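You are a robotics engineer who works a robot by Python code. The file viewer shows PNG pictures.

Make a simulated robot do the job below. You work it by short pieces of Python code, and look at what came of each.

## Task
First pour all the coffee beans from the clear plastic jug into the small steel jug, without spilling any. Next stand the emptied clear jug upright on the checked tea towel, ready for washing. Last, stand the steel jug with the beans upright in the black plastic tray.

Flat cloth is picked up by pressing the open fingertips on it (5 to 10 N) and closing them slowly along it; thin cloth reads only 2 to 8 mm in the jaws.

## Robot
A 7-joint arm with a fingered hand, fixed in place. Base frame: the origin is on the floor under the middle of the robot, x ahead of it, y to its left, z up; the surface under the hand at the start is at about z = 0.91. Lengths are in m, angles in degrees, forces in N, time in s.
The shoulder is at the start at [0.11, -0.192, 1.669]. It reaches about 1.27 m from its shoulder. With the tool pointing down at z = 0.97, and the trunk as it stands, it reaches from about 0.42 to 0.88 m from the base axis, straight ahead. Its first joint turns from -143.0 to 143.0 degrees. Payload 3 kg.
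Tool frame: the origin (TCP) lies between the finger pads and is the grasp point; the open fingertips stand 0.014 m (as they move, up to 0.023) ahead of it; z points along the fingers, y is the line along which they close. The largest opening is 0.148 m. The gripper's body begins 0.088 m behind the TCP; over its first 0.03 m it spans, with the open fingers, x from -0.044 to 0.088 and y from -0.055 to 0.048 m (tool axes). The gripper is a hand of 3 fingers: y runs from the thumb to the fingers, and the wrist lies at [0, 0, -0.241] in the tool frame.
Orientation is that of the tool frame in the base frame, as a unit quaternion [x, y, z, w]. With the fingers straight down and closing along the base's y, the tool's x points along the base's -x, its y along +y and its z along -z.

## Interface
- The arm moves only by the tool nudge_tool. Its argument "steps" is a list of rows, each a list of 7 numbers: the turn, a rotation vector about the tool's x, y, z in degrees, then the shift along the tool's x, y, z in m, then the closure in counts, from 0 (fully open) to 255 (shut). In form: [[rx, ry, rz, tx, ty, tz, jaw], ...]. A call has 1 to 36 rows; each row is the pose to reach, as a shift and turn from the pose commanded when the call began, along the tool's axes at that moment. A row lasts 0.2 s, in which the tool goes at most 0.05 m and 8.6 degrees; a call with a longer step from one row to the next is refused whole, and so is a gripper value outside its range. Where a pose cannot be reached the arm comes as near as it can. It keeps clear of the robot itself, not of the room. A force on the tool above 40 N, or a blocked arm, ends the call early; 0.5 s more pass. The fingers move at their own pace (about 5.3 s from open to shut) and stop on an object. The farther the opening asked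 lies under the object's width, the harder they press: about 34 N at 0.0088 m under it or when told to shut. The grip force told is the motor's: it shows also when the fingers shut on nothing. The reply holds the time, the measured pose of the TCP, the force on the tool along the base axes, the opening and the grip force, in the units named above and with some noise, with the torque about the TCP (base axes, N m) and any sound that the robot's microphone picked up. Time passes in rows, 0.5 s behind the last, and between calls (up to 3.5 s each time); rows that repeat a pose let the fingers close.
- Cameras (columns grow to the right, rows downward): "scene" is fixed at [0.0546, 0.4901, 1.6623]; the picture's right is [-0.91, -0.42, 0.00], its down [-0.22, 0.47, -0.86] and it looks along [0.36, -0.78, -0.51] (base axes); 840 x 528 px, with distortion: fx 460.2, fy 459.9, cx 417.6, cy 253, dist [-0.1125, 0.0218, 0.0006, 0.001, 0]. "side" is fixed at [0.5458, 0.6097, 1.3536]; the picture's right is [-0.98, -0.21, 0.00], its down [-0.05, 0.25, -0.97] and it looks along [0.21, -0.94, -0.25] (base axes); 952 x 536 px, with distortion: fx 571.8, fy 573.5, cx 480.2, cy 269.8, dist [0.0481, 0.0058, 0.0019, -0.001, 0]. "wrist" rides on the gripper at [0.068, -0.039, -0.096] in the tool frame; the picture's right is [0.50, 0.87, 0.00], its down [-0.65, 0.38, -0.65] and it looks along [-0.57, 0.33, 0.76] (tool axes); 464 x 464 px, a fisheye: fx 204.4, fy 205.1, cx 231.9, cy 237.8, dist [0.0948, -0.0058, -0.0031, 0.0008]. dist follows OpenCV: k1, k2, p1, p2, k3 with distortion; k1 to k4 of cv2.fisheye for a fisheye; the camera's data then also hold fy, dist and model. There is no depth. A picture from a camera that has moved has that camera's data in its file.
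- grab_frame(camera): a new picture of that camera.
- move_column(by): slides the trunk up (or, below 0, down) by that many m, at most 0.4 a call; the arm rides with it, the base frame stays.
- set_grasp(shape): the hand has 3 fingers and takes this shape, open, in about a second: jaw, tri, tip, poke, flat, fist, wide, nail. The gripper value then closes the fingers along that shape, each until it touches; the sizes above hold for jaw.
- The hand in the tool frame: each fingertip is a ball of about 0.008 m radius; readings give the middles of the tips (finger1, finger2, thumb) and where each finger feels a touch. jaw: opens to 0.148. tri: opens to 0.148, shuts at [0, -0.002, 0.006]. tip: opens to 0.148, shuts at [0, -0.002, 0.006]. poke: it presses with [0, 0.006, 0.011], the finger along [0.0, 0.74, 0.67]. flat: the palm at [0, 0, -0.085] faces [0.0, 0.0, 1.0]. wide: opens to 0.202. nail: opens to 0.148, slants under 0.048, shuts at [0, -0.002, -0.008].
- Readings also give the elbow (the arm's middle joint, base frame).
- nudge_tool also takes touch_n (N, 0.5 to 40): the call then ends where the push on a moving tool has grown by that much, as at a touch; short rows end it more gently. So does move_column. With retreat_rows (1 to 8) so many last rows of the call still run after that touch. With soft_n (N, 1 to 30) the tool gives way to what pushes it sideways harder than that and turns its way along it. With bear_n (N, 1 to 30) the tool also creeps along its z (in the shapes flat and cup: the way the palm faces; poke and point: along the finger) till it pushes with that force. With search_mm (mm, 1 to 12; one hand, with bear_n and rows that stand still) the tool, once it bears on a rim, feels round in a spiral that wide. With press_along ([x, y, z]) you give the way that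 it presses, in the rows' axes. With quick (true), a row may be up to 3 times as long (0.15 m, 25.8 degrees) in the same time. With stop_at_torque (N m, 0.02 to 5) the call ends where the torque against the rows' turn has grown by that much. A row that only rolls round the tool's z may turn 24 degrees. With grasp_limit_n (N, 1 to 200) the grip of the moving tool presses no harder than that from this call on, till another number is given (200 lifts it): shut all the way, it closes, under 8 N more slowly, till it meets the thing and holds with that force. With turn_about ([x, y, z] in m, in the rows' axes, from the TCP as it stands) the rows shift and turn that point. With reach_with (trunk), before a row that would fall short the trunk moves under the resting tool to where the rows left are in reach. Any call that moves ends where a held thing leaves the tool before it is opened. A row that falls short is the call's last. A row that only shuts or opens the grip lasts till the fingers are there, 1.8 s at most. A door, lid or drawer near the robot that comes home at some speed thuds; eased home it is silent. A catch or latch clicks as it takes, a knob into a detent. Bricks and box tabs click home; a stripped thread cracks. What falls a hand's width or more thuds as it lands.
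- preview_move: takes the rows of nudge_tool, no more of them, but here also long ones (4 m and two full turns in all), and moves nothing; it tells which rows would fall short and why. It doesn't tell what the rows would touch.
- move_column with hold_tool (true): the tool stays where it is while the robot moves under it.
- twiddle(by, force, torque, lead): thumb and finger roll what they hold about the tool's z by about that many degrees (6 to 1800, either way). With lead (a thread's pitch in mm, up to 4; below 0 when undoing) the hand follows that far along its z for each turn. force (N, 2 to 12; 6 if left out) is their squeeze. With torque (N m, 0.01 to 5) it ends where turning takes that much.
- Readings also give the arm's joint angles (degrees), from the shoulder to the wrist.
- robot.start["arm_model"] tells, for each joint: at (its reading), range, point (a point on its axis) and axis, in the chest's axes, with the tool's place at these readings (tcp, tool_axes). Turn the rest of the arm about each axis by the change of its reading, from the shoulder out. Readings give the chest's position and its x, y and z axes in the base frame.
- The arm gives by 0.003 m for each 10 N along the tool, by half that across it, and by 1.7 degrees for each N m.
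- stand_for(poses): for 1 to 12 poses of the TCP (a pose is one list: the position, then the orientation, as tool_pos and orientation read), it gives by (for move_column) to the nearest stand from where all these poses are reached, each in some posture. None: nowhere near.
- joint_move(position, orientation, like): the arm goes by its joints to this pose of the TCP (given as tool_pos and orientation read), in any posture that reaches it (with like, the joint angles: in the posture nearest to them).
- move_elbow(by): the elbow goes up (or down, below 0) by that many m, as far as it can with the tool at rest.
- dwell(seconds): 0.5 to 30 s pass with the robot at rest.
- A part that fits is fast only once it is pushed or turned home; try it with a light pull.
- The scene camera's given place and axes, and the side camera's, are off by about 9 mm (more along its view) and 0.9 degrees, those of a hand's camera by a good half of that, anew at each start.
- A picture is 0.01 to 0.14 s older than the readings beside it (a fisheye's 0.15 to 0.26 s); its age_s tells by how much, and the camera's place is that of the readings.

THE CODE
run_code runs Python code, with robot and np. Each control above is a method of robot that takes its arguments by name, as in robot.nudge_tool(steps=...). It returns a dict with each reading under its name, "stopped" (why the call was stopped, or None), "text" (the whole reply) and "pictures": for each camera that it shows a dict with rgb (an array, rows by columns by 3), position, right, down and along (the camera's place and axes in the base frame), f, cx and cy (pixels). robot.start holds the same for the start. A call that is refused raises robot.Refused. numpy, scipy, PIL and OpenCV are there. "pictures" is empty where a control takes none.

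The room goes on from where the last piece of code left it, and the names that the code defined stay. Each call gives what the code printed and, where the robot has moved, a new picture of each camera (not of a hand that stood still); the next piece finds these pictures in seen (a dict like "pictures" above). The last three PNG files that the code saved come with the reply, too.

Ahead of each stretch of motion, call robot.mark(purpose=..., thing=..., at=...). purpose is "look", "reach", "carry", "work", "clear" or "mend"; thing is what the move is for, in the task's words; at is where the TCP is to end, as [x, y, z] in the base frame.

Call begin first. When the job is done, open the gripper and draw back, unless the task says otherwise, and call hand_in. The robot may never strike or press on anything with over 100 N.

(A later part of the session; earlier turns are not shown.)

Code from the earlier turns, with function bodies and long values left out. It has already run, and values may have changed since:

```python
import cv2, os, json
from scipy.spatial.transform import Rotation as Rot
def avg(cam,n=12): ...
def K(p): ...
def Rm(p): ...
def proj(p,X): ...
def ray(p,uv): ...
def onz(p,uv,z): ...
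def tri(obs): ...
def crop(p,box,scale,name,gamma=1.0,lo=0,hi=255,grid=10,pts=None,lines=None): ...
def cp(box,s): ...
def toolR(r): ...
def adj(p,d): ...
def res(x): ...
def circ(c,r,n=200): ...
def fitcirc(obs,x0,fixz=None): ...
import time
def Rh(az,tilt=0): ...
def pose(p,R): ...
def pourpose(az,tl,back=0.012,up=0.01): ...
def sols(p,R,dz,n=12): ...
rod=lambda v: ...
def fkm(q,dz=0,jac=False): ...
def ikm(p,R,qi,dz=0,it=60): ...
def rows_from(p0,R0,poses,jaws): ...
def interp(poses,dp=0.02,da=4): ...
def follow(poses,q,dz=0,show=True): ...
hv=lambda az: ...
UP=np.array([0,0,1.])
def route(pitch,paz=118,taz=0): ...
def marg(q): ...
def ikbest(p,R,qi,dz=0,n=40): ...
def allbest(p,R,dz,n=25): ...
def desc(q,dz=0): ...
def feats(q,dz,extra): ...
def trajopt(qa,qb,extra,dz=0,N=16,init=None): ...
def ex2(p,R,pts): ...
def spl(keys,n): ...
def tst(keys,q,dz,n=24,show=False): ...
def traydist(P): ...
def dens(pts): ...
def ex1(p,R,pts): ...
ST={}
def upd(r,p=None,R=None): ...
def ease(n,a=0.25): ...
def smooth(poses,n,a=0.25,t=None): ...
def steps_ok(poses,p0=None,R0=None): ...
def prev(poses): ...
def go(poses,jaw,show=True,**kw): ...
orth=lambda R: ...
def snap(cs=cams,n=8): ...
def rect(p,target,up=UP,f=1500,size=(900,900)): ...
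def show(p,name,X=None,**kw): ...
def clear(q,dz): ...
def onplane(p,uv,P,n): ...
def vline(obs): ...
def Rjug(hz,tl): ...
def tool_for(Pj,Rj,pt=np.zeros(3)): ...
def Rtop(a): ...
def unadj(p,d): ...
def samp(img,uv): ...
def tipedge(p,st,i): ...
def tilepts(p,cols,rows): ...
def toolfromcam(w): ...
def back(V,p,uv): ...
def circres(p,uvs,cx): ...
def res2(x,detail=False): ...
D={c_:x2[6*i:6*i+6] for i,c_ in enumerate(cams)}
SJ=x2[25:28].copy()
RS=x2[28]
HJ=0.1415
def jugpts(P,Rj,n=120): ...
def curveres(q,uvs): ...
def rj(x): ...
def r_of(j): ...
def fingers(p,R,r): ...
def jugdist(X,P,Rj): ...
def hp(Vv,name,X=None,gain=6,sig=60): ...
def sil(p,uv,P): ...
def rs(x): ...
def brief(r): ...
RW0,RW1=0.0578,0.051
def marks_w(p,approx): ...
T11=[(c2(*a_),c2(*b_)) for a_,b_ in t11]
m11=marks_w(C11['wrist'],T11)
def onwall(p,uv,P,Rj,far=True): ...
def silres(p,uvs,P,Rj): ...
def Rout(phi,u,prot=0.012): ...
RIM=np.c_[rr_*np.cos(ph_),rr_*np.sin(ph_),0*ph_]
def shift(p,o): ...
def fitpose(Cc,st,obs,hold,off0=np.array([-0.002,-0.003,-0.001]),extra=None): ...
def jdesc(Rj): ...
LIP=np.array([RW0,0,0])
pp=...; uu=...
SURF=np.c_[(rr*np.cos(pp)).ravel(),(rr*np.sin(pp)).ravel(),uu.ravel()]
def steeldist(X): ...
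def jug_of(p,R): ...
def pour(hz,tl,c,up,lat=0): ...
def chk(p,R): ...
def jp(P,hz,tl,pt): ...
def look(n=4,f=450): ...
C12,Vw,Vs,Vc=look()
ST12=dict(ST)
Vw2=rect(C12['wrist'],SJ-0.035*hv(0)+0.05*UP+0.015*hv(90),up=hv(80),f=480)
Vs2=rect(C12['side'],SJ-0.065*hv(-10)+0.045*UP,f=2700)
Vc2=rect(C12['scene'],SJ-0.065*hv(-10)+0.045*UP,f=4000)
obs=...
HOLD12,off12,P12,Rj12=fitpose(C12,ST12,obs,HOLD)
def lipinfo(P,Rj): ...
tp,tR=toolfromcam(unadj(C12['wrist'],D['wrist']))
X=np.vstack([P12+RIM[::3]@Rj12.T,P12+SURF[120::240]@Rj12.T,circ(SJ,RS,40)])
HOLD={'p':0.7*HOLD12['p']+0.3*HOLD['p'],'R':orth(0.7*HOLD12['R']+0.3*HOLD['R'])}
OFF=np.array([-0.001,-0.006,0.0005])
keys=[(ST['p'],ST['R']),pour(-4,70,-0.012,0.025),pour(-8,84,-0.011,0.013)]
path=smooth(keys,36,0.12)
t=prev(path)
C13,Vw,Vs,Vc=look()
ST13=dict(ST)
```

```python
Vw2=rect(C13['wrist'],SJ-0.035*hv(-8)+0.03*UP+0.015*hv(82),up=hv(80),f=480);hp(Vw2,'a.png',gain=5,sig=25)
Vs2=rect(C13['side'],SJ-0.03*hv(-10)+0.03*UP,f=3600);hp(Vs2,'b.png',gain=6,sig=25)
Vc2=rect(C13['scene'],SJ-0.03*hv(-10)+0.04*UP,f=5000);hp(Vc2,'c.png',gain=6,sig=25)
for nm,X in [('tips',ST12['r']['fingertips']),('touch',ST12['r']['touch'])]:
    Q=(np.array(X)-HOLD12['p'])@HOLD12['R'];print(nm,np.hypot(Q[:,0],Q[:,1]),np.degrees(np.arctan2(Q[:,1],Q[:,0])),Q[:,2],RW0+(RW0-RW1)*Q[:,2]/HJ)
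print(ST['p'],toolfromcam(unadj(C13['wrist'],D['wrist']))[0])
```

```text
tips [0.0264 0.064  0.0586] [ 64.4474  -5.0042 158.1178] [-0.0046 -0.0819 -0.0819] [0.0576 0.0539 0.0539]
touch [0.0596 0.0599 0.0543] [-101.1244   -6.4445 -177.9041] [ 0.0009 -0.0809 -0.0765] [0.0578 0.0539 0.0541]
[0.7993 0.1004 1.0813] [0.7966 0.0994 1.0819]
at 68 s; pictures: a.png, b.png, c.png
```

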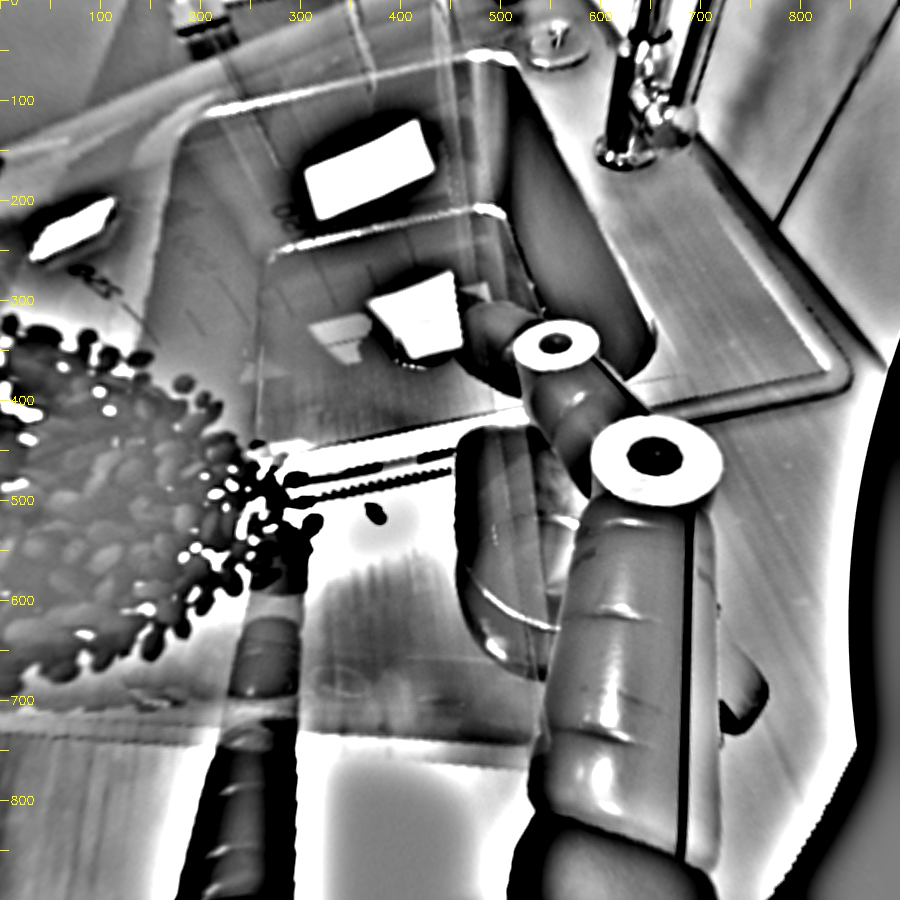

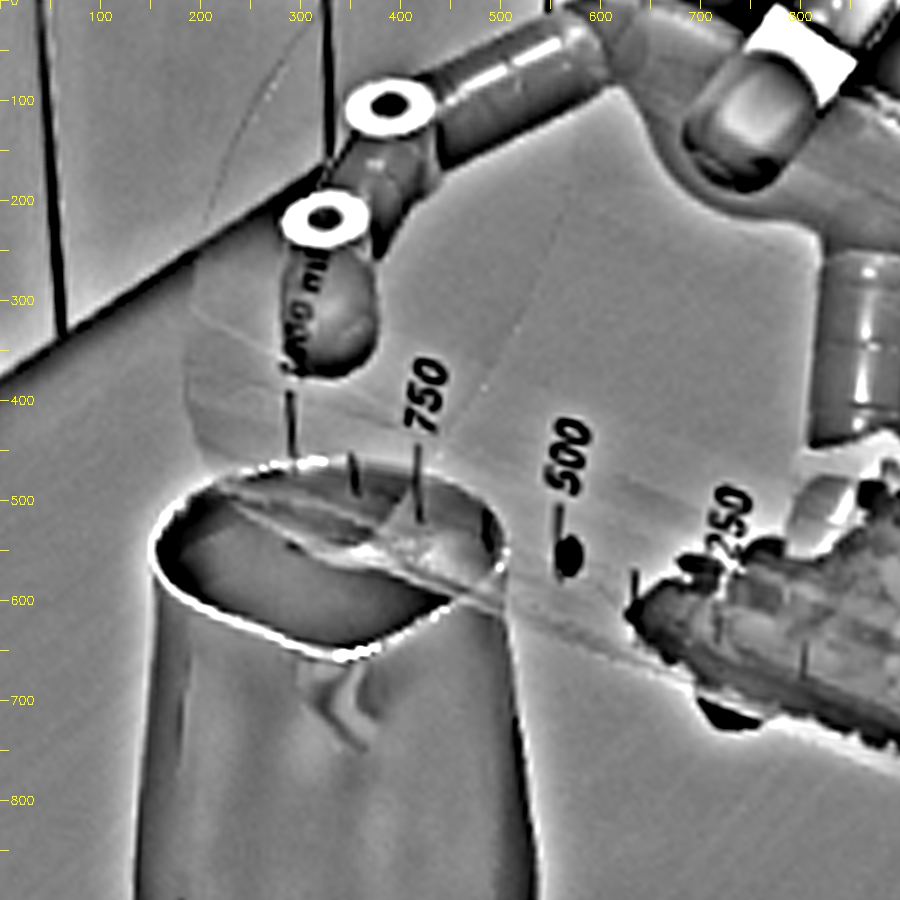

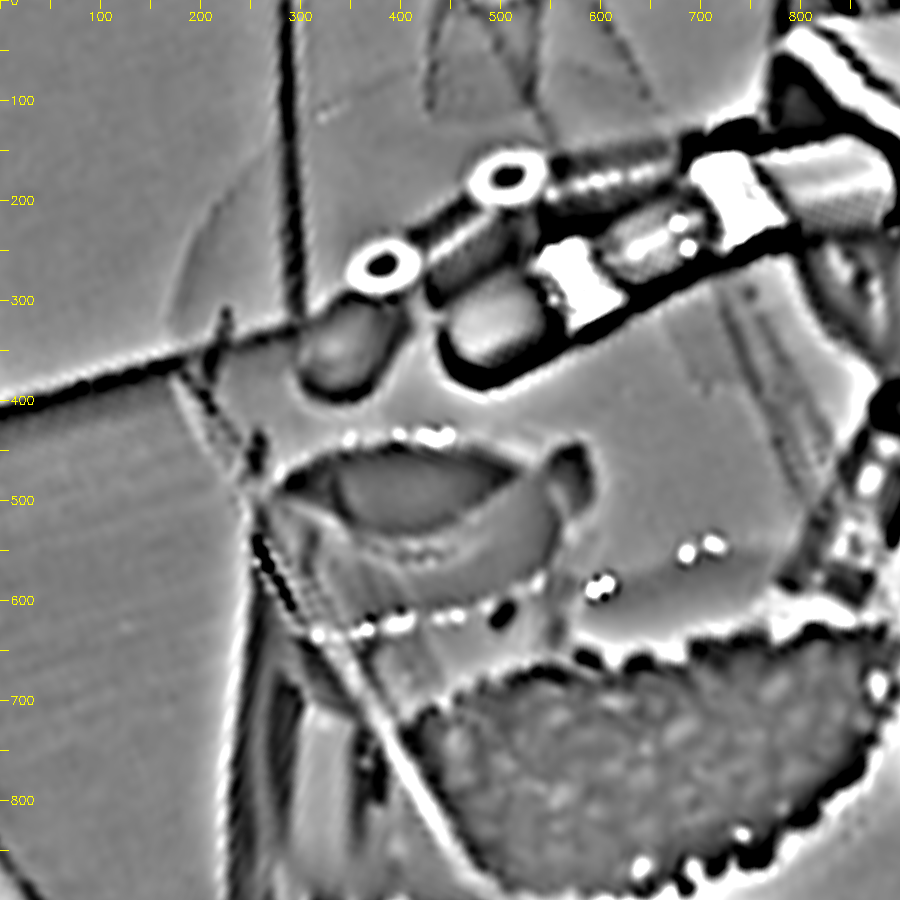

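```python
obs=[('mark',Vw2,1,{3:(282,292),4:(237,305),5:(205,331)}),
('rim',Vw,1,[(497,330),(500,400),(503,500),(510,600),(515,660),(430,130),(443,400),(452,600)]),
('sil',Vw2,1,[(300,32),(150,86),(20,134),(30,724),(160,731),(330,737)]),
('srim',Vw,1,[(356,520),(372,572),(405,618),(450,654),(490,671),(520,678)]),
('sil',Vs2,0,[(540,628),(620,660),(680,686)]),
('rim',Vs2,0,[(272,85),(233,142),(207,215),(190,300),(185,380),(487,385),(530,300),(562,215)]),
('mark',Vs2,0,{0:(291,423),1:(355,475),2:(418,484),4:(560,540),5:(635,592),}),
('tip',Vs2,0,{0:(329,333),2:(733,143)}),
('rim',Vc2,0,[(168,325),(185,250),(225,188),(265,152),(328,115),(400,80)]),
('sil',Vc2,0,[(180,400),(215,460),(380,745),(455,860)]),
('tip',Vc,0,{0:(355,332),2:(463,320)})]
HOLD13,off13,P13,Rj13=fitpose(C13,ST13,obs,HOLD)
lipinfo(P13,Rj13);lipinfo(*jug_of(ST['p'],ST['R']))
for nm,p,uvs in [('scene',Vc2,[(300,495),(335,510),(360,528),(405,535),(450,522),(490,495),(520,470)]),('side',Vs2,[(200,450),(225,497),(290,540),(325,553),(360,543),(400,500),(440,452)])]:
    for uv in uvs:
        v=(onplane(p,uv,P13,Rj13[:,2])-P13)@Rj13;print(nm,np.round(v[:2],4),round(np.hypot(*v[:2]),4),round(np.degrees(np.arctan2(v[1],v[0]))))
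Xb,e=tri([(Vs2,(569,556)),(Vc2,(503,614)),(shift(Vw2,off13),(376,513))]);v=(Xb-P13)@Rj13;print('bean',v,np.hypot(*v[:2]),e)
X=np.vstack([P13+RIM[::3]@Rj13.T,P13+SURF[120::240]@Rj13.T,circ(SJ,RS,40)])
hp(Vc2,'a.png',X,gain=6,sig=25);hp(Vs2,'b.png',X,gain=6,sig=25)
```

```text
(0, 'mark') [ 0.9  2.7 -1.  -1.  -2.7 -2.6]
(1, 'rim') [-0.4 -0.2  0.1 -0.5 -1.   0.6 -0.4 -1.6]
(2, 'sil') [-0.4 -0.   0.2 -0.6 -0.4 -0.7]
(3, 'srim') [ 0.6  0.2 -0.  -0.3 -0.2 -0.1]
(4, 'sil') [-0.6 -1.2 -1.2]
(5, 'rim') [-2.   0.1 -0.3 -0.7  0.1  1.5  0.2  0.1]
(6, 'mark') [ 1.   1.4  0.6 -1.   0.4 -0.3  0.3  1.2  0.4  0.2]
(7, 'tip') [ 1.8 -1.2  1.7 -1.4]
(8, 'rim') [ 0.8  1.4  1.  -0.2 -2.4 -1.7]
(9, 'sil') [ 0.7  0.2 -2.  -4.7]
(10, 'tip') [ 0.1  0.8 -0.8 -0.3]
prior [ 0.1  0.  -0.1  0.1 -0.   0.3  1.4 -0.8  0.3]
hold [ 0.0409  0.0219 -0.0173] [ 0.3184 -0.2562  1.6852] off [ 0.0022 -0.0053  0.    ]
hz -8.5 tilt 83.7 roll 1.7  c -0.0090 lat 0.0002 up 0.0137 clear 0.0072
hz -8.0 tilt 84.0 roll -0.0  c -0.0110 lat -0.0000 up 0.0130 clear 0.0062
scene [0.0511 0.0276] 0.0581 28
scene [0.0571 0.0195] 0.0603 19
scene [0.0635 0.0135] 0.0649 12
scene [0.0679 0.003 ] 0.0679 3
scene [ 0.0664 -0.0072] 0.0668 -6
scene [ 0.0606 -0.016 ] 0.0626 -15
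scene [ 0.0548 -0.0225] 0.0593 -22
side [0.0283 0.0509] 0.0583 61
side [0.0413 0.0427] 0.0594 46
side [0.0588 0.0221] 0.0628 21
side [0.0664 0.0108] 0.0673 9
side [ 0.0687 -0.0002] 0.0687 0
side [ 0.0637 -0.0118] 0.0648 -10
side [ 0.0575 -0.0235] 0.0621 -22
bean [ 0.051  -0.0017 -0.0466] 0.05106213551437559 [array([1.7, 0.3]), array([-1.1, -0.5]), array([0.4, 0.2])]
at 68 s; pictures: a.png, b.png
```

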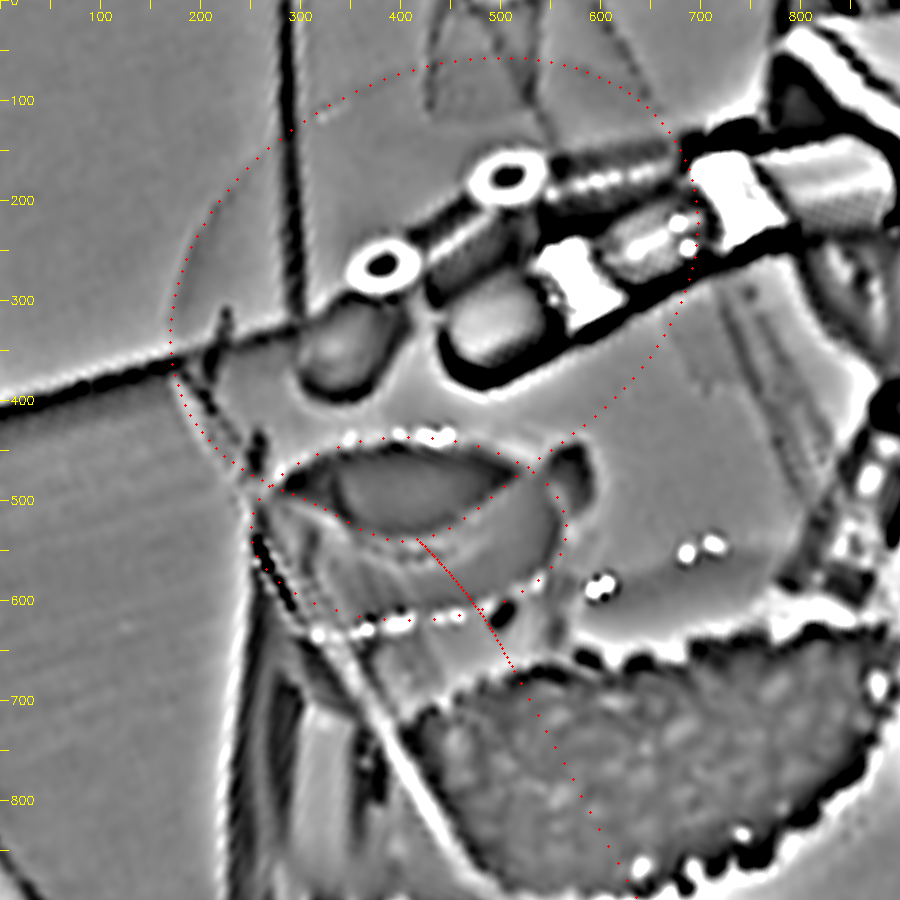

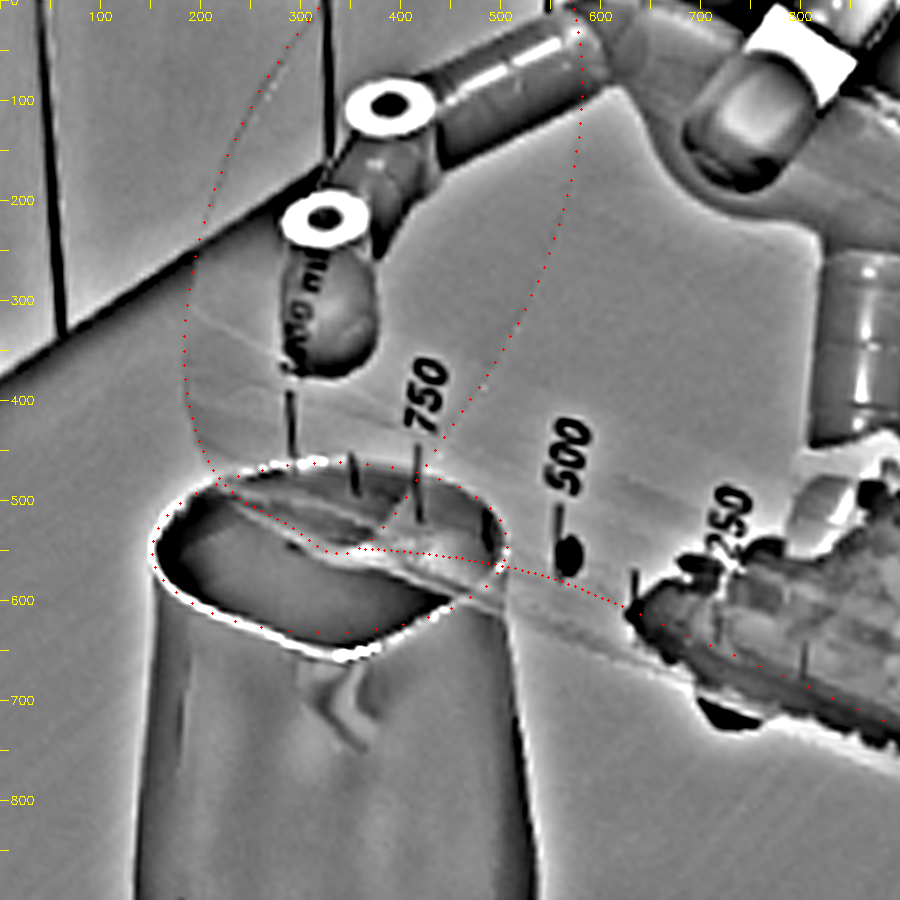

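```python
HOLD={'p':0.5*HOLD13['p']+0.5*HOLD['p'],'R':orth(0.5*HOLD13['R']+0.5*HOLD['R'])}
rr=RW0+(RW0-RW1)*uu/HJ+0.014*np.exp(-(pp/np.radians(18))**2)*(1+uu/HJ)
SURF=np.c_[(rr*np.cos(pp)).ravel(),(rr*np.sin(pp)).ravel(),uu.ravel()]
print('contact state clearance',steeldist(P13+SURF@Rj13.T))
from functools import lru_cache
@lru_cache(None)
def upfor(tl,c,hz=-10,gap=0.003):
    up=0.03
    for k in range(30):
        P,Rj=jug_of(*pour(hz,tl,c,up));d=steeldist(P+SURF@Rj.T)
        if d<=gap+0.0001:break
        up-=d-gap
    return up
for tl in [84,90,96,105,115,125,135]:print(tl,[round(upfor(tl,c),4) for c in [-0.014,-0.01,-0.006]])
TL=np.array([84,90,96,105,115,125,135,145.])
def pp_(tl,c=-0.010,hz=None,gap=0.003,lat=0):
    hz=float(np.interp(tl,[84,96,120,140],[-8,-10,-11,-16])) if hz is None else hz
    return pour(hz,tl,c,float(np.interp(tl,TL,[upfor(t_,c,gap=gap) for t_ in TL])),lat)
path=smooth([(ST['p'],ST['R']),pp_(84)],3,0.3)+[pp_(84+12*s_) for s_ in ease(22,0.15)]+[pp_(96)]*2
t=prev(path);print(t)
if 'every row' in t: go(path,255)
def look2(n=3):
    Cc=snap(['wrist','side'],n=n)
    Vw=rect(Cc['wrist'],ST['p']+ST['R']@(HOLD['p']+HOLD['R']@[0.05,0,-0.05]),up=hv(80),f=700,size=(900,640))
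    Vs=rect(Cc['side'],SJ-0.05*hv(-10)+0.02*UP,f=2100,size=(900,800))
    show(shift(Vw,OFF),'a.png',circ(SJ,RS,40),lo=10,hi=200,gamma=0.8);show(Vs,'b.png',circ(SJ,RS,40),lo=10,hi=170)
    return Cc,Vw,Vs
Cc,Vw,Vs=look2()
```

```text
contact state clearance -0.0
84 [0.0168, 0.0167, 0.0165]
90 [0.0148, 0.0142, 0.0136]
96 [0.0129, 0.0119, 0.0109]
105 [0.0104, 0.0087, 0.0068]
115 [0.0076, 0.005, 0.0024]
125 [0.0049, 0.0011, -0.0028]
135 [0.0018, -0.0033, -0.0035]
every row is in reach
time_s: 74.4
tool_pos: [0.8125, 0.0989, 1.0898]
orientation: [0.766, 0.153, 0.103, -0.616]
ft_force: [0.3, -0.7, -2.4]
mean force: [0.04, 0.26, -2.32]
torque: [0.01, -0.04, -0.01]
gripper_width: 0.1048
grasp_force: 26.0
shape: jaw
fingertips: [[0.0371, 0.026, 0.0082], [-0.0601, 0.0376, 0.0063], [-0.0002, -0.0692, 0.0064]]
touch: [[0.0318, 0.0184, -0.0749], [-0.0576, 0.0342, 0.0037], [-0.0015, -0.063, -0.0162]]
joint angles: [32.9, 32.0, -22.5, -12.1, 90.8, -25.6, 26.1]
elbow: [0.6402, -0.2549, 1.3368]
joints allow a turn about the tool's z of: [150.0, -250.0]
trunk travel left (down, up): [-0.702, 0.188]
chest position: [0.004, -0.0026, 1.5001]
chest axes: [[1.0, 0.0, -0.0024], [0.0, 1.0, 0.0015], [0.0024, -0.0015, 1.0]]
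at 74 s; pictures: scene, wrist, side, a.png, b.png
```

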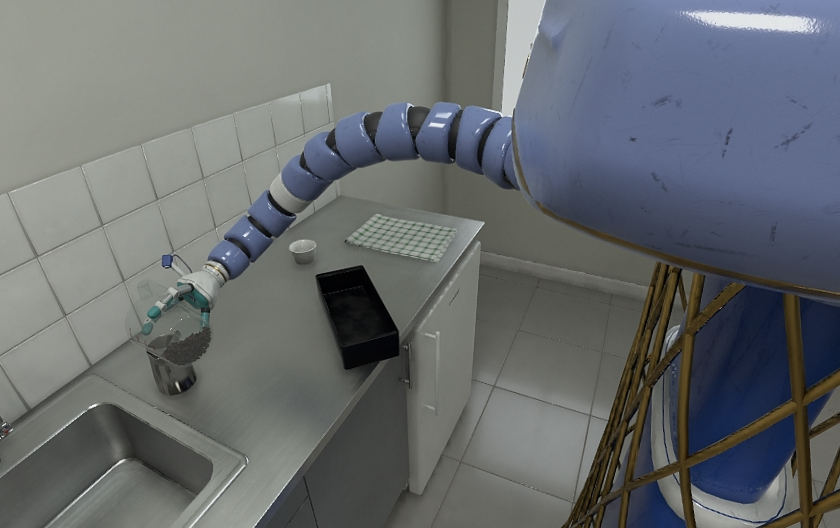

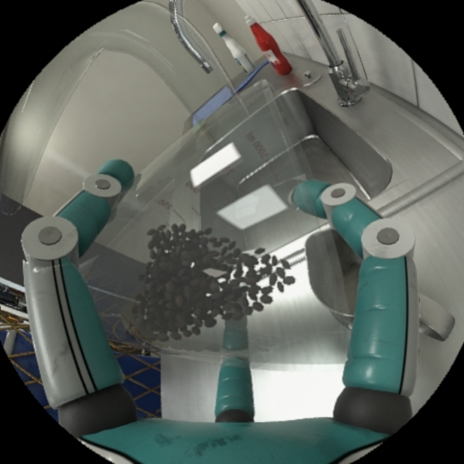

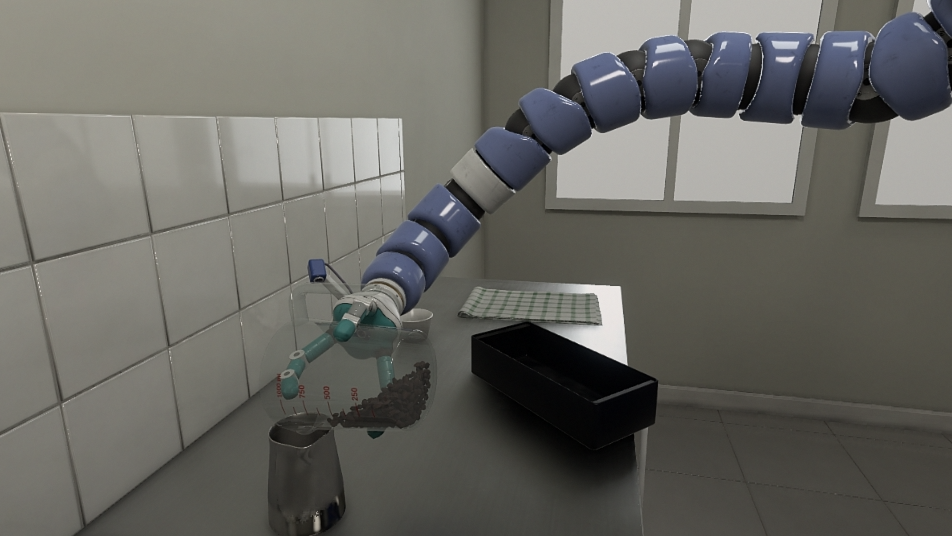

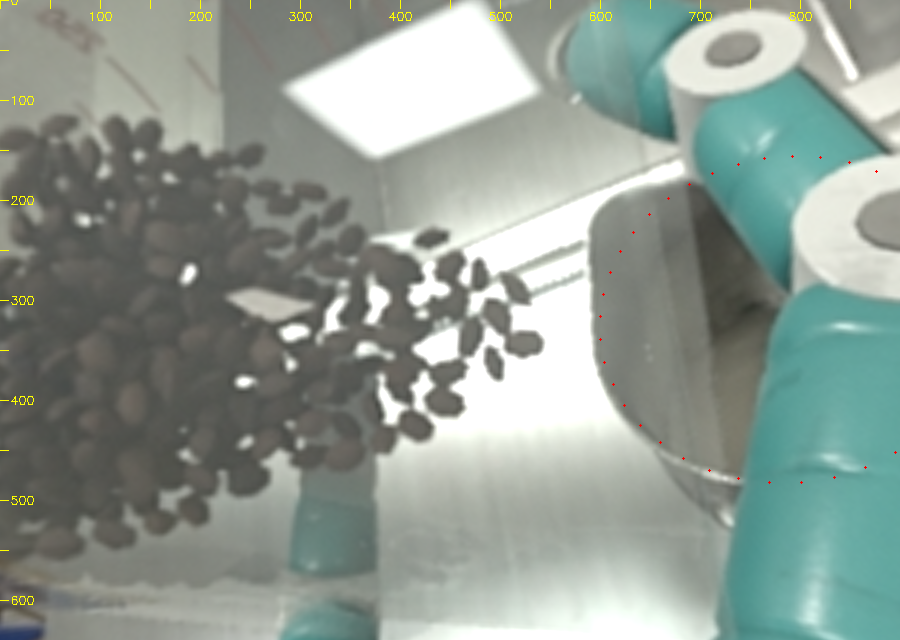

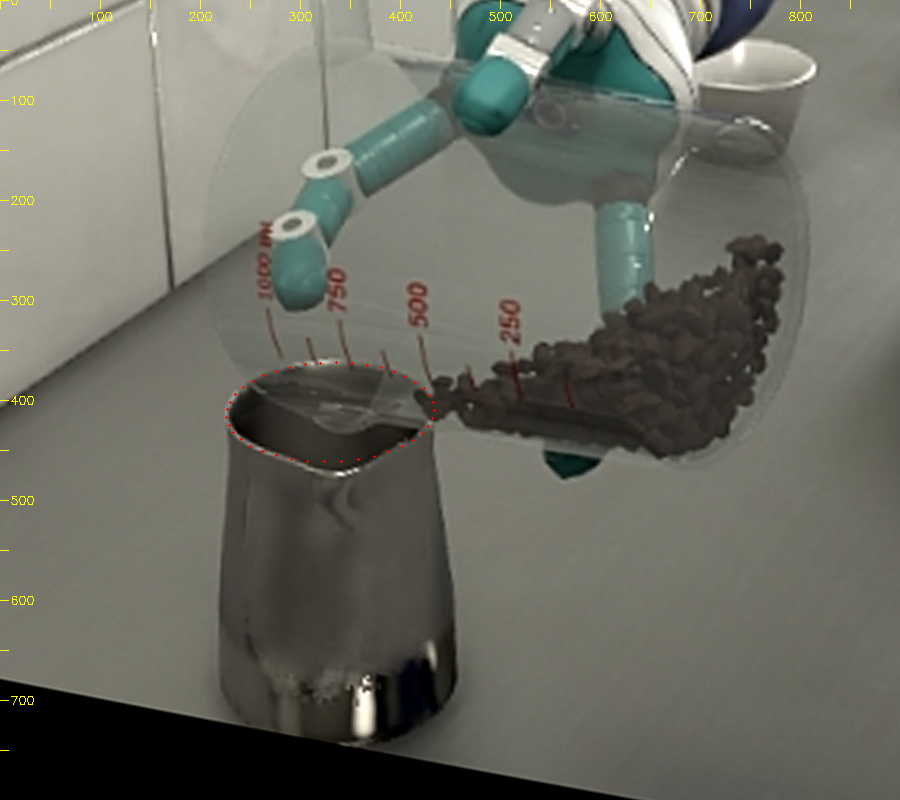

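```python
def wallpos(Vw,uv):
    tp,tR=toolfromcam(unadj(Cc['wrist'],D['wrist']));P=tp+tR@HOLD['p'];Rj=tR@HOLD['R']
    o=(Vw['position']-P)@Rj;d=ray(Vw,uv)@Rj;rw=0.05
    for k in range(8):
        A_=d[:2]@d[:2];B_=o[:2]@d[:2];t=(-B_+np.sqrt(max(B_**2-A_*(o[:2]@o[:2]-rw**2),0)))/A_;Q=o+t*d;rw=RW0-0.0045+(RW0-RW1)*Q[2]/HJ
    return np.round(Q,4),round(np.degrees(np.arctan2(Q[1],Q[0])))
for uv in [(430,238),(525,342),(445,403),(416,426),(310,190),(250,155),(195,510)]:print(uv,wallpos(Vw,uv))
def tilt(a,b,n,hold=2,**kw):
    path=[pp_(a+(b-a)*s_,**kw) for s_ in ease(n,0.12)]+[pp_(b,**kw)]*hold
    t=prev(path)
    if 'every row' not in t: print(t);return
    r=go(path,255,show=False);brief(r);print(r['stopped'],r['joint angles'],{k:v for k,v in r.items() if 'sound' in k or 'heard' in k})
tilt(96,104,26)
Cc,Vw,Vs=look2()
```

```text
(430, 238) (array([ 0.0469,  0.0193, -0.053 ]), 22)
(525, 342) (array([ 0.0513, -0.0058, -0.0339]), -6)
(445, 403) (array([ 0.0478, -0.0177, -0.0497]), -20)
(416, 426) (array([ 0.0455, -0.0223, -0.0549]), -26)
(310, 190) (array([ 0.0376,  0.0322, -0.0787]), 41)
(250, 155) (array([ 0.0293,  0.0392, -0.0898]), 53)
(195, 510) (array([ 0.0305, -0.0381, -0.0934]), -51)
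80.7 0.1048 26.5 [-0.2, 0.2, -2.06] [0.02, -0.09, 0.0] [[0.0371, 0.026, 0.0082], [-0.0601, 0.0376, 0.0063], [-0.0002, -0.0692, 0.0064]] [[0.0304, 0.0183, -0.075], [-0.0584, 0.0343, 0.0034], [-0.0018, -0.0631, -0.0159]]
None [27.7, 31.3, -17.9, -11.7, 87.4, -26.9, 34.2] {}
at 81 s; pictures: scene, wrist, side, a.png, b.png
```

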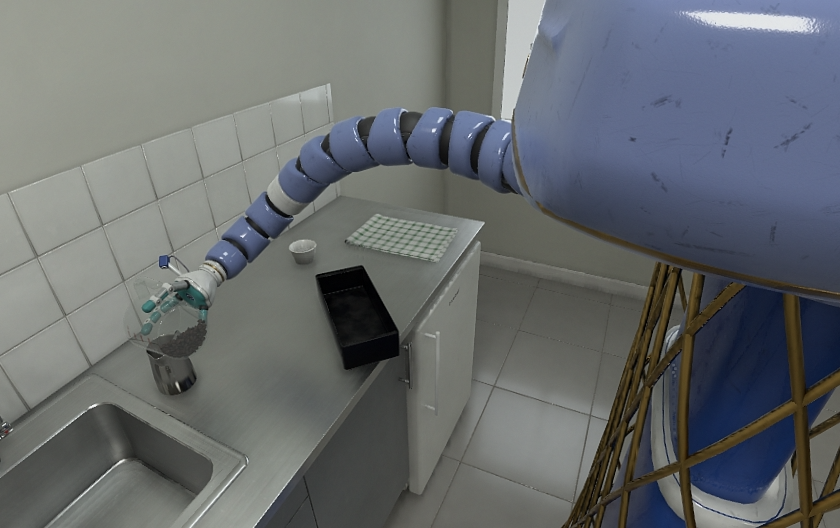

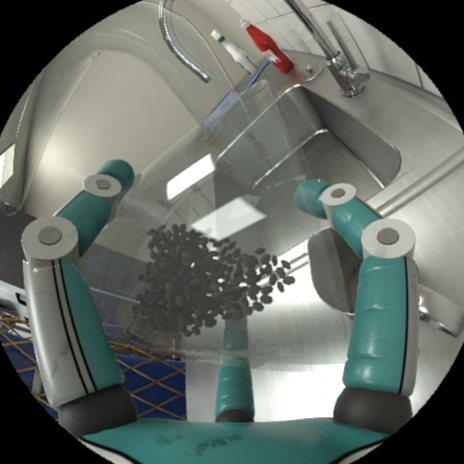

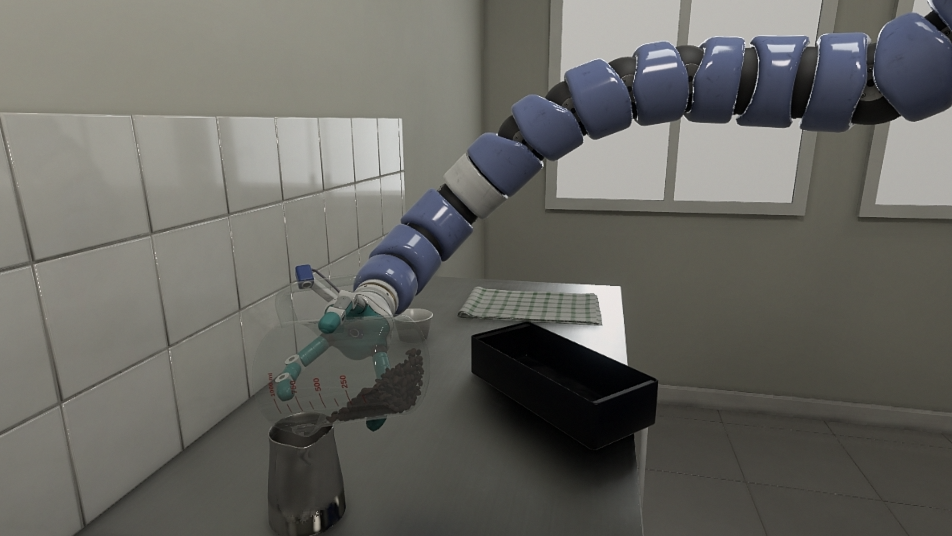

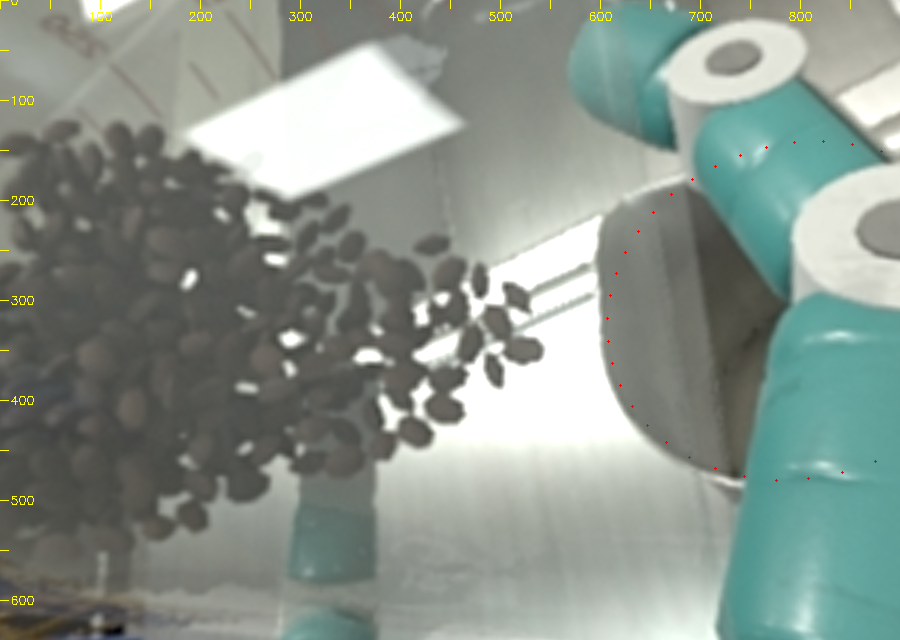

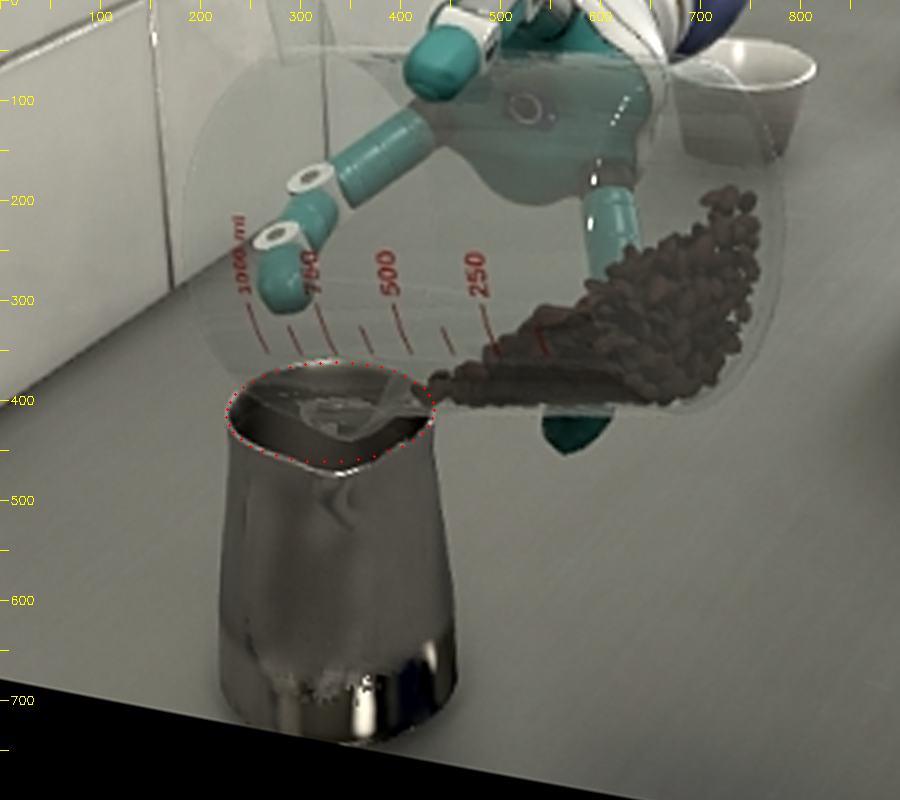

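```python
import shutil,importlib.util
print(os.cpu_count(), [shutil.which(c_) for c_ in ['gcc','cc','clang']], importlib.util.find_spec('numba'))
Vz=rect(Cc['wrist'],ST['p']+ST['R']@(HOLD['p']+HOLD['R']@[0.05,0,-0.06]),up=hv(80),f=1700);show(Vz,'a.png',None,lo=50,hi=220,gamma=0.7)
Vz=rect(Cc['side'],SJ-0.085*hv(-10)+0.04*UP,f=3600);show(Vz,'b.png',None,lo=30,hi=130)
```

```text
2 [None, None, None] None
at 81 s; pictures: a.png, b.png
```

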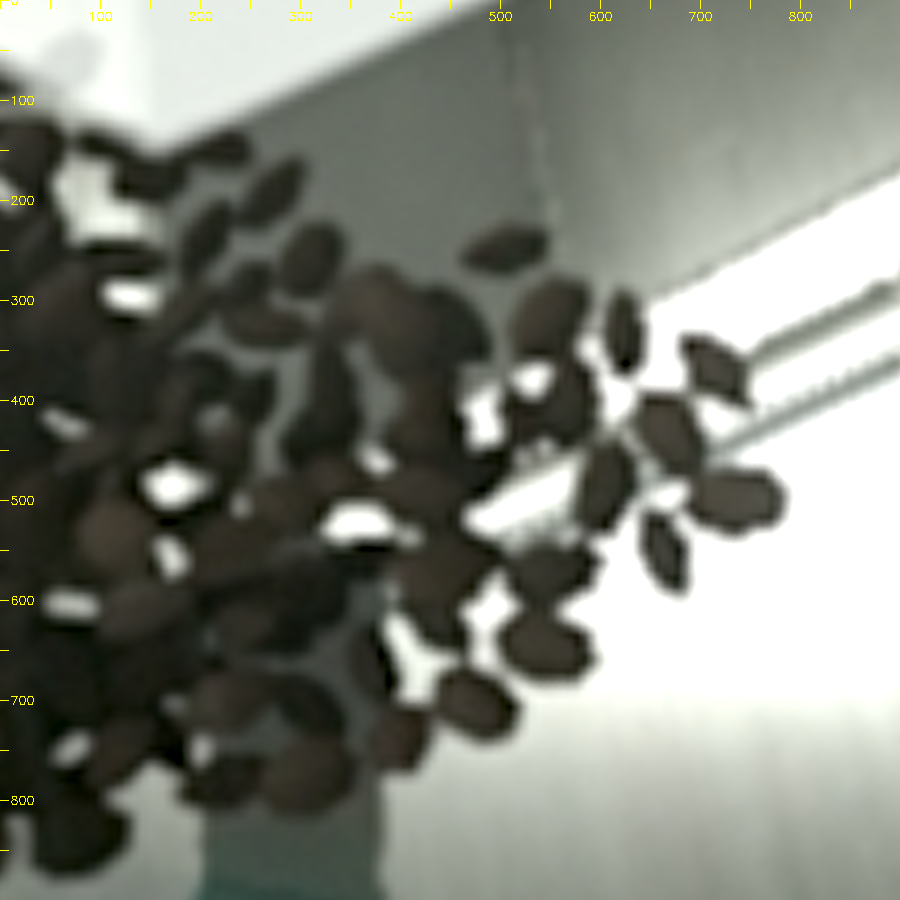

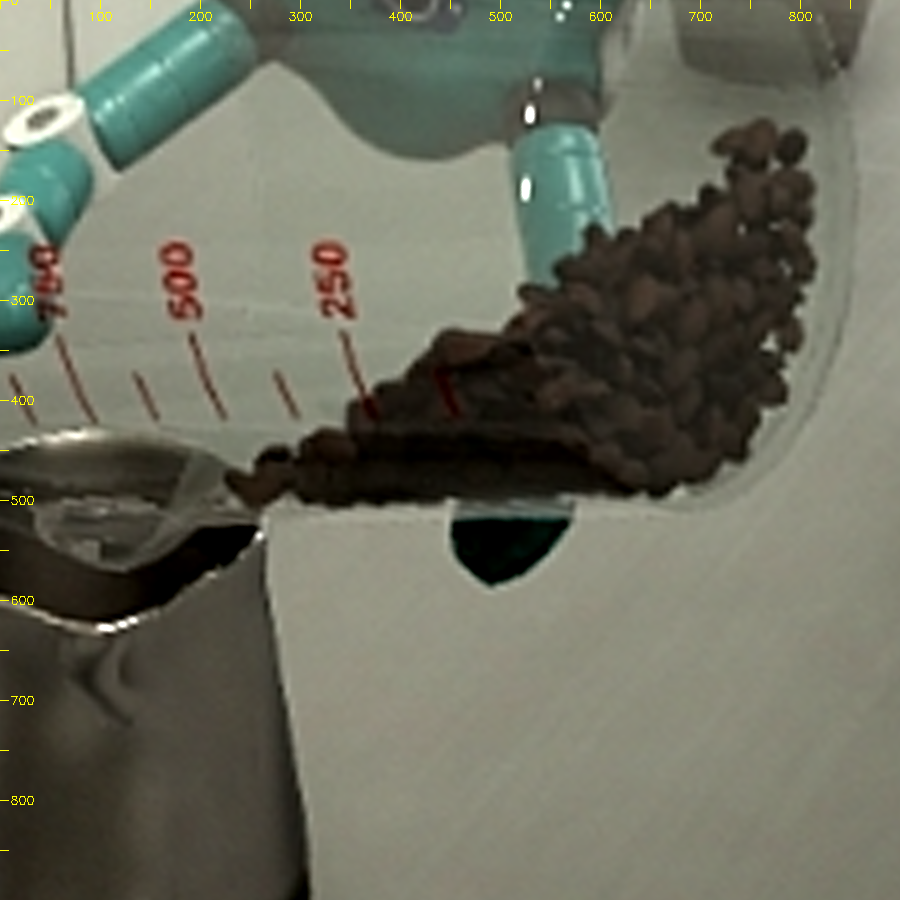

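```python
open('dem.py','w').write('''
import numpy as np,sys,pickle
from scipy.spatial import cKDTree
HJ=0.1415;UB=-HJ+0.004;K=5e5;CN=280.;DT=3.3e-4
def Rin(ph,u,prot): return 0.056+0.048*u+prot*np.exp(-(ph/0.30)**2)*np.clip((u+0.035)/0.035,0,2)
class Sim:
    def __init__(s,mu,muw,seed=0,N=450,prot=0.012):
        g=np.random.RandomState(seed);s.mu=mu;s.muw=muw;s.prot=prot
        a=np.arange(-7,8)*0.0074;P=np.array([(x,y,UB+0.004+k*0.008) for k in range(6) for x in a+0.002*(k%2) for y in a if x*x+y*y<0.044**2])[:N]
        s.x=P+g.randn(N,3)*1e-4;s.v=g.randn(N,3)*0.08;s.r=0.0034*(1+0.04*(2*g.rand(N)-1));s.T=np.zeros((N,N,3));s.tw=np.zeros((N,3));s.tb=np.zeros((N,3));s.out=[];s.t=0
    def con(s,ov,n,dv,t,mu):
        vn=np.einsum('ij,ij->i',dv,n);fn=np.maximum(K*ov-CN*vn,0)*(ov>0);vt=dv-vn[:,None]*n
        t+=vt*DT;t-=np.einsum('ij,ij->i',t,n)[:,None]*n
        ft=-0.6*K*t-0.3*CN*vt;m=np.sqrt(np.einsum('ij,ij->i',ft,ft))+1e-12;sc=np.minimum(1,mu*fn/m)[:,None]
        t*=sc;return fn[:,None]*n+ft*sc
    def run(s,fun,T):
        t0=s.t
        while s.t-t0<T and len(s.x)>0:
            th,acc=fun(s.t-t0);th=np.radians(th);g=9.81*np.array([np.sin(th),0,-np.cos(th)])-acc
            N=len(s.x);pr=cKDTree(s.x).query_pairs(0.0085,output_type='ndarray');i,j=pr[:,0],pr[:,1];Tp=s.T[i,j];rs=s.r[i]+s.r[j]
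            for k in range(10):
                x=s.x;v=s.v;d=x[i]-x[j];L=np.sqrt(np.einsum('ij,ij->i',d,d))
                f=s.con(rs-L,d/L[:,None],v[i]-v[j],Tp,s.mu)
                F=np.stack([np.bincount(i,f[:,c],N)-np.bincount(j,f[:,c],N) for c in range(3)],1)+g
                rho=np.hypot(x[:,0],x[:,1])+1e-9;ph=np.arctan2(x[:,1],x[:,0]);R=Rin(ph,x[:,2],s.prot)
                if k%2==0:
                    Rp=(Rin(ph+1e-3,x[:,2],s.prot)-R)/1e-3/0.055;Ru=(Rin(ph,x[:,2]+1e-4,s.prot)-R)/1e-4;c_=x[:,0]/rho;s_=x[:,1]/rho
                    n=np.stack([-c_-Rp*s_,-s_+Rp*c_,Ru],1);nn=np.sqrt(1+Rp**2+Ru**2);n/=nn[:,None]
                F+=s.con(s.r-(R-rho)/nn,n,v,s.tw,s.muw)
                nb=np.zeros((N,3));nb[:,2]=1;F+=s.con(s.r-(x[:,2]-UB),nb,v,s.tb,s.muw)
                v+=F*DT;x+=v*DT;s.t+=DT
            s.T[i,j]=Tp
            o=s.x[:,2]>0
            if o.any():
                for a,b in zip(s.x[o],s.v[o]):s.out.append([s.t,np.degrees(th),*a,*b])
                k=~o;s.x=s.x[k];s.v=s.v[k];s.r=s.r[k];s.tw=s.tw[k];s.tb=s.tb[k];s.T=s.T[k][:,k]
    def stat(s):
        if len(s.x)<3:return 'empty'
        return 'n %d h %.3f front %.3f back %.3f'%(len(s.x),0.05-np.sort(s.x[:,0])[2],np.sort(s.x[:,2])[-3],np.sort(s.x[:,2])[2]-UB)
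def ramp(a,b,T): return lambda t:(a+(b-a)*min(t/T,1),0)
if __name__=='__main__':
    for mu,muw,seed in eval(sys.argv[1]):
        s=Sim(mu,muw,seed);s.run(ramp(0,0,1),0.6)
        for a,b,T in [(0,56,3),(56,84,5),(84,96,3),(96,104,3)]:
            s.run(ramp(a,b,T),T+0.5);print(mu,muw,seed,b,s.stat(),flush=True)
        pickle.dump(s.__dict__,open('st_%g_%g_%d.pk'%(mu,muw,seed),'wb'))
''')
import subprocess,sys
env=dict(os.environ,OMP_NUM_THREADS='1',OPENBLAS_NUM_THREADS='1')
prs=[subprocess.Popen([sys.executable,'dem.py',a_],stdout=open(f'log{k}.txt','w'),stderr=subprocess.STDOUT,env=env) for k,a_ in enumerate(['[(0.55,0.55,0),(0.35,0.6,0)]','[(0.8,0.8,0),(0.6,0.65,1)]'])]
t0=time.time()
while time.time()-t0<100 and any(p_.poll() is None for p_ in prs):time.sleep(2)
print(time.time()-t0,open('log0.txt').read(),open('log1.txt').read())
```

```text
60.01083540916443 0.55 0.55 0 56 n 450 h 0.089 front -0.114 back 0.003
0.55 0.55 0 84 n 450 h 0.085 front -0.110 back 0.003
0.55 0.55 0 96 n 450 h 0.084 front -0.083 back 0.003
0.55 0.55 0 104 n 450 h 0.083 front -0.076 back 0.003
0.35 0.6 0 56 n 450 h 0.086 front -0.113 back 0.003
0.35 0.6 0 84 n 450 h 0.084 front -0.094 back 0.003
0.35 0.6 0 96 n 450 h 0.083 front -0.086 back 0.003
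0.35 0.6 0 104 n 450 h 0.054 front -0.053 back 0.003
 0.8 0.8 0 56 n 450 h 0.089 front -0.111 back 0.003
0.8 0.8 0 84 n 450 h 0.085 front -0.108 back 0.003
0.8 0.8 0 96 n 450 h 0.084 front -0.099 back 0.003
0.8 0.8 0 104 n 450 h 0.084 front -0.084 back 0.003
0.6 0.65 1 56 n 450 h 0.087 front -0.113 back 0.003
0.6 0.65 1 84 n 450 h 0.085 front -0.106 back 0.003
0.6 0.65 1 96 n 450 h 0.084 front -0.097 back 0.003
0.6 0.65 1 104 n 450 h 0.084 front -0.068 back 0.003
at 81 s; pictures: none, as the robot has not moved
```

```python
def runpar(script,args,T=170):
    global prs
    prs=[subprocess.Popen([sys.executable,script,a_],stdout=open(f'log{k}.txt','w'),stderr=subprocess.STDOUT,env=env) for k,a_ in enumerate(args)]
    waitpar(T)
def waitpar(T=170):
    t0=time.time()
    while time.time()-t0<T and any(p_.poll() is None for p_ in prs):time.sleep(2)
    print(round(time.time()-t0),[p_.poll() for p_ in prs]);print(open('log0.txt').read());print(open('log1.txt').read())
for uv in [(65,130),(120,135),(55,548),(110,540)]:print(wallpos(Vw,uv))
runpar('dem.py',['[(0.2,0.55,0),(0.14,0.7,0),(0.25,0.55,1)]','[(0.2,0.8,0),(0.14,0.55,1),(0.2,0.65,1)]'],110)
```

```text
(array([ 0.011 ,  0.0458, -0.128 ]), 76)
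(array([ 0.0162,  0.0449, -0.1167]), 70)
(array([ 0.0184, -0.0442, -0.1131]), -67)
(array([ 0.0224, -0.0427, -0.1046]), -62)
88 [0, 0]
0.2 0.55 0 56 n 450 h 0.087 front -0.106 back 0.003
0.2 0.55 0 84 n 450 h 0.081 front -0.090 back 0.003
0.2 0.55 0 96 n 450 h 0.060 front -0.069 back 0.003
0.2 0.55 0 104 n 450 h 0.039 front -0.052 back 0.003
0.14 0.7 0 56 n 450 h 0.086 front -0.103 back 0.003
0.14 0.7 0 84 n 450 h 0.079 front -0.090 back 0.003
0.14 0.7 0 96 n 450 h 0.041 front -0.054 back 0.003
0.14 0.7 0 104 n 437 h 0.039 front -0.028 back 0.003
0.25 0.55 1 56 n 450 h 0.086 front -0.110 back 0.003
0.25 0.55 1 84 n 450 h 0.084 front -0.099 back 0.003
0.25 0.55 1 96 n 450 h 0.082 front -0.083 back 0.003
0.25 0.55 1 104 n 448 h 0.038 front -0.043 back 0.003

0.2 0.8 0 56 n 450 h 0.091 front -0.105 back 0.003
0.2 0.8 0 84 n 450 h 0.083 front -0.087 back 0.003
0.2 0.8 0 96 n 450 h 0.047 front -0.063 back 0.003
0.2 0.8 0 104 n 450 h 0.046 front -0.062 back 0.003
0.14 0.55 1 56 n 450 h 0.085 front -0.105 back 0.003
0.14 0.55 1 84 n 450 h 0.079 front -0.088 back 0.003
0.14 0.55 1 96 n 449 h 0.038 front -0.047 back 0.003
0.14 0.55 1 104 n 449 h 0.037 front -0.037 back 0.003
0.2 0.65 1 56 n 450 h 0.086 front -0.107 back 0.003
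0.2 0.65 1 84 n 450 h 0.081 front -0.093 back 0.003
0.2 0.65 1 96 n 450 h 0.047 front -0.063 back 0.003
0.2 0.65 1 104 n 450 h 0.043 front -0.055 back 0.003
at 81 s; pictures: none, as the robot has not moved
```

```python
open('dem2.py','w').write('''
from dem import *
import copy,os
def strat(rate,amp,per):
    def f(t):
        w=2*np.pi/per;th=104+rate*t+amp*(np.cos(w*t)-1);al=-np.radians(amp)*w*w*np.cos(w*t)
        return th,np.array([-0.08*al,0,0])
    return f
for key,strs in eval(sys.argv[1]):
    fn='st_%g_%g_%d.pk'%key
    if not os.path.exists(fn):
        s=Sim(*key);s.run(ramp(0,0,1),0.6)
        for a,b,T in [(0,56,3),(56,84,5),(84,96,3),(96,104,3)]:
            s.run(ramp(a,b,T),T+0.5);print(key,b,s.stat(),flush=True)
        pickle.dump(s.__dict__,open(fn,'wb'))
    for st in strs:
        s=Sim(*key);s.__dict__=pickle.load(open(fn,'rb'));s.out=[]
        s.run(strat(*st),34/st[0]);np.save('out_%g_%g_%d_%g_%g_%g.npy'%(key+st),np.array(s.out));print(key,st,s.stat(),flush=True)
''')
STR=[(1,0,1),(0.7,3,0.8)]
A0=[((0.14,0.55,1),STR),((0.2,0.8,0),STR),((0.09,0.5,2),STR)];A1=[((0.14,0.7,0),STR),((0.2,0.55,0),STR),((0.11,0.4,3),STR)]
runpar('dem2.py',[repr(A0),repr(A1)],175)
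```

```text
176 [None, 0]
(0.14, 0.55, 1) (1, 0, 1) empty
(0.14, 0.55, 1) (0.7, 3, 0.8) empty
(0.2, 0.8, 0) (1, 0, 1) empty
(0.2, 0.8, 0) (0.7, 3, 0.8) empty
(0.09, 0.5, 2) 56 n 450 h 0.083 front -0.100 back 0.003
(0.09, 0.5, 2) 84 n 450 h 0.080 front -0.082 back 0.003
(0.09, 0.5, 2) 96 n 445 h 0.035 front -0.038 back 0.003
(0.09, 0.5, 2) 104 n 350 h 0.028 front -0.005 back 0.003
(0.09, 0.5, 2) (1, 0, 1) empty

(0.14, 0.7, 0) (1, 0, 1) empty
(0.14, 0.7, 0) (0.7, 3, 0.8) empty
(0.2, 0.55, 0) (1, 0, 1) empty
(0.2, 0.55, 0) (0.7, 3, 0.8) empty
(0.11, 0.4, 3) 56 n 450 h 0.086 front -0.103 back 0.003
(0.11, 0.4, 3) 84 n 450 h 0.080 front -0.077 back 0.003
(0.11, 0.4, 3) 96 n 433 h 0.035 front -0.036 back 0.003
(0.11, 0.4, 3) 104 n 304 h 0.023 front -0.009 back 0.003
(0.11, 0.4, 3) (1, 0, 1) empty
(0.11, 0.4, 3) (0.7, 3, 0.8) empty
at 81 s; pictures: none, as the robot has not moved
```

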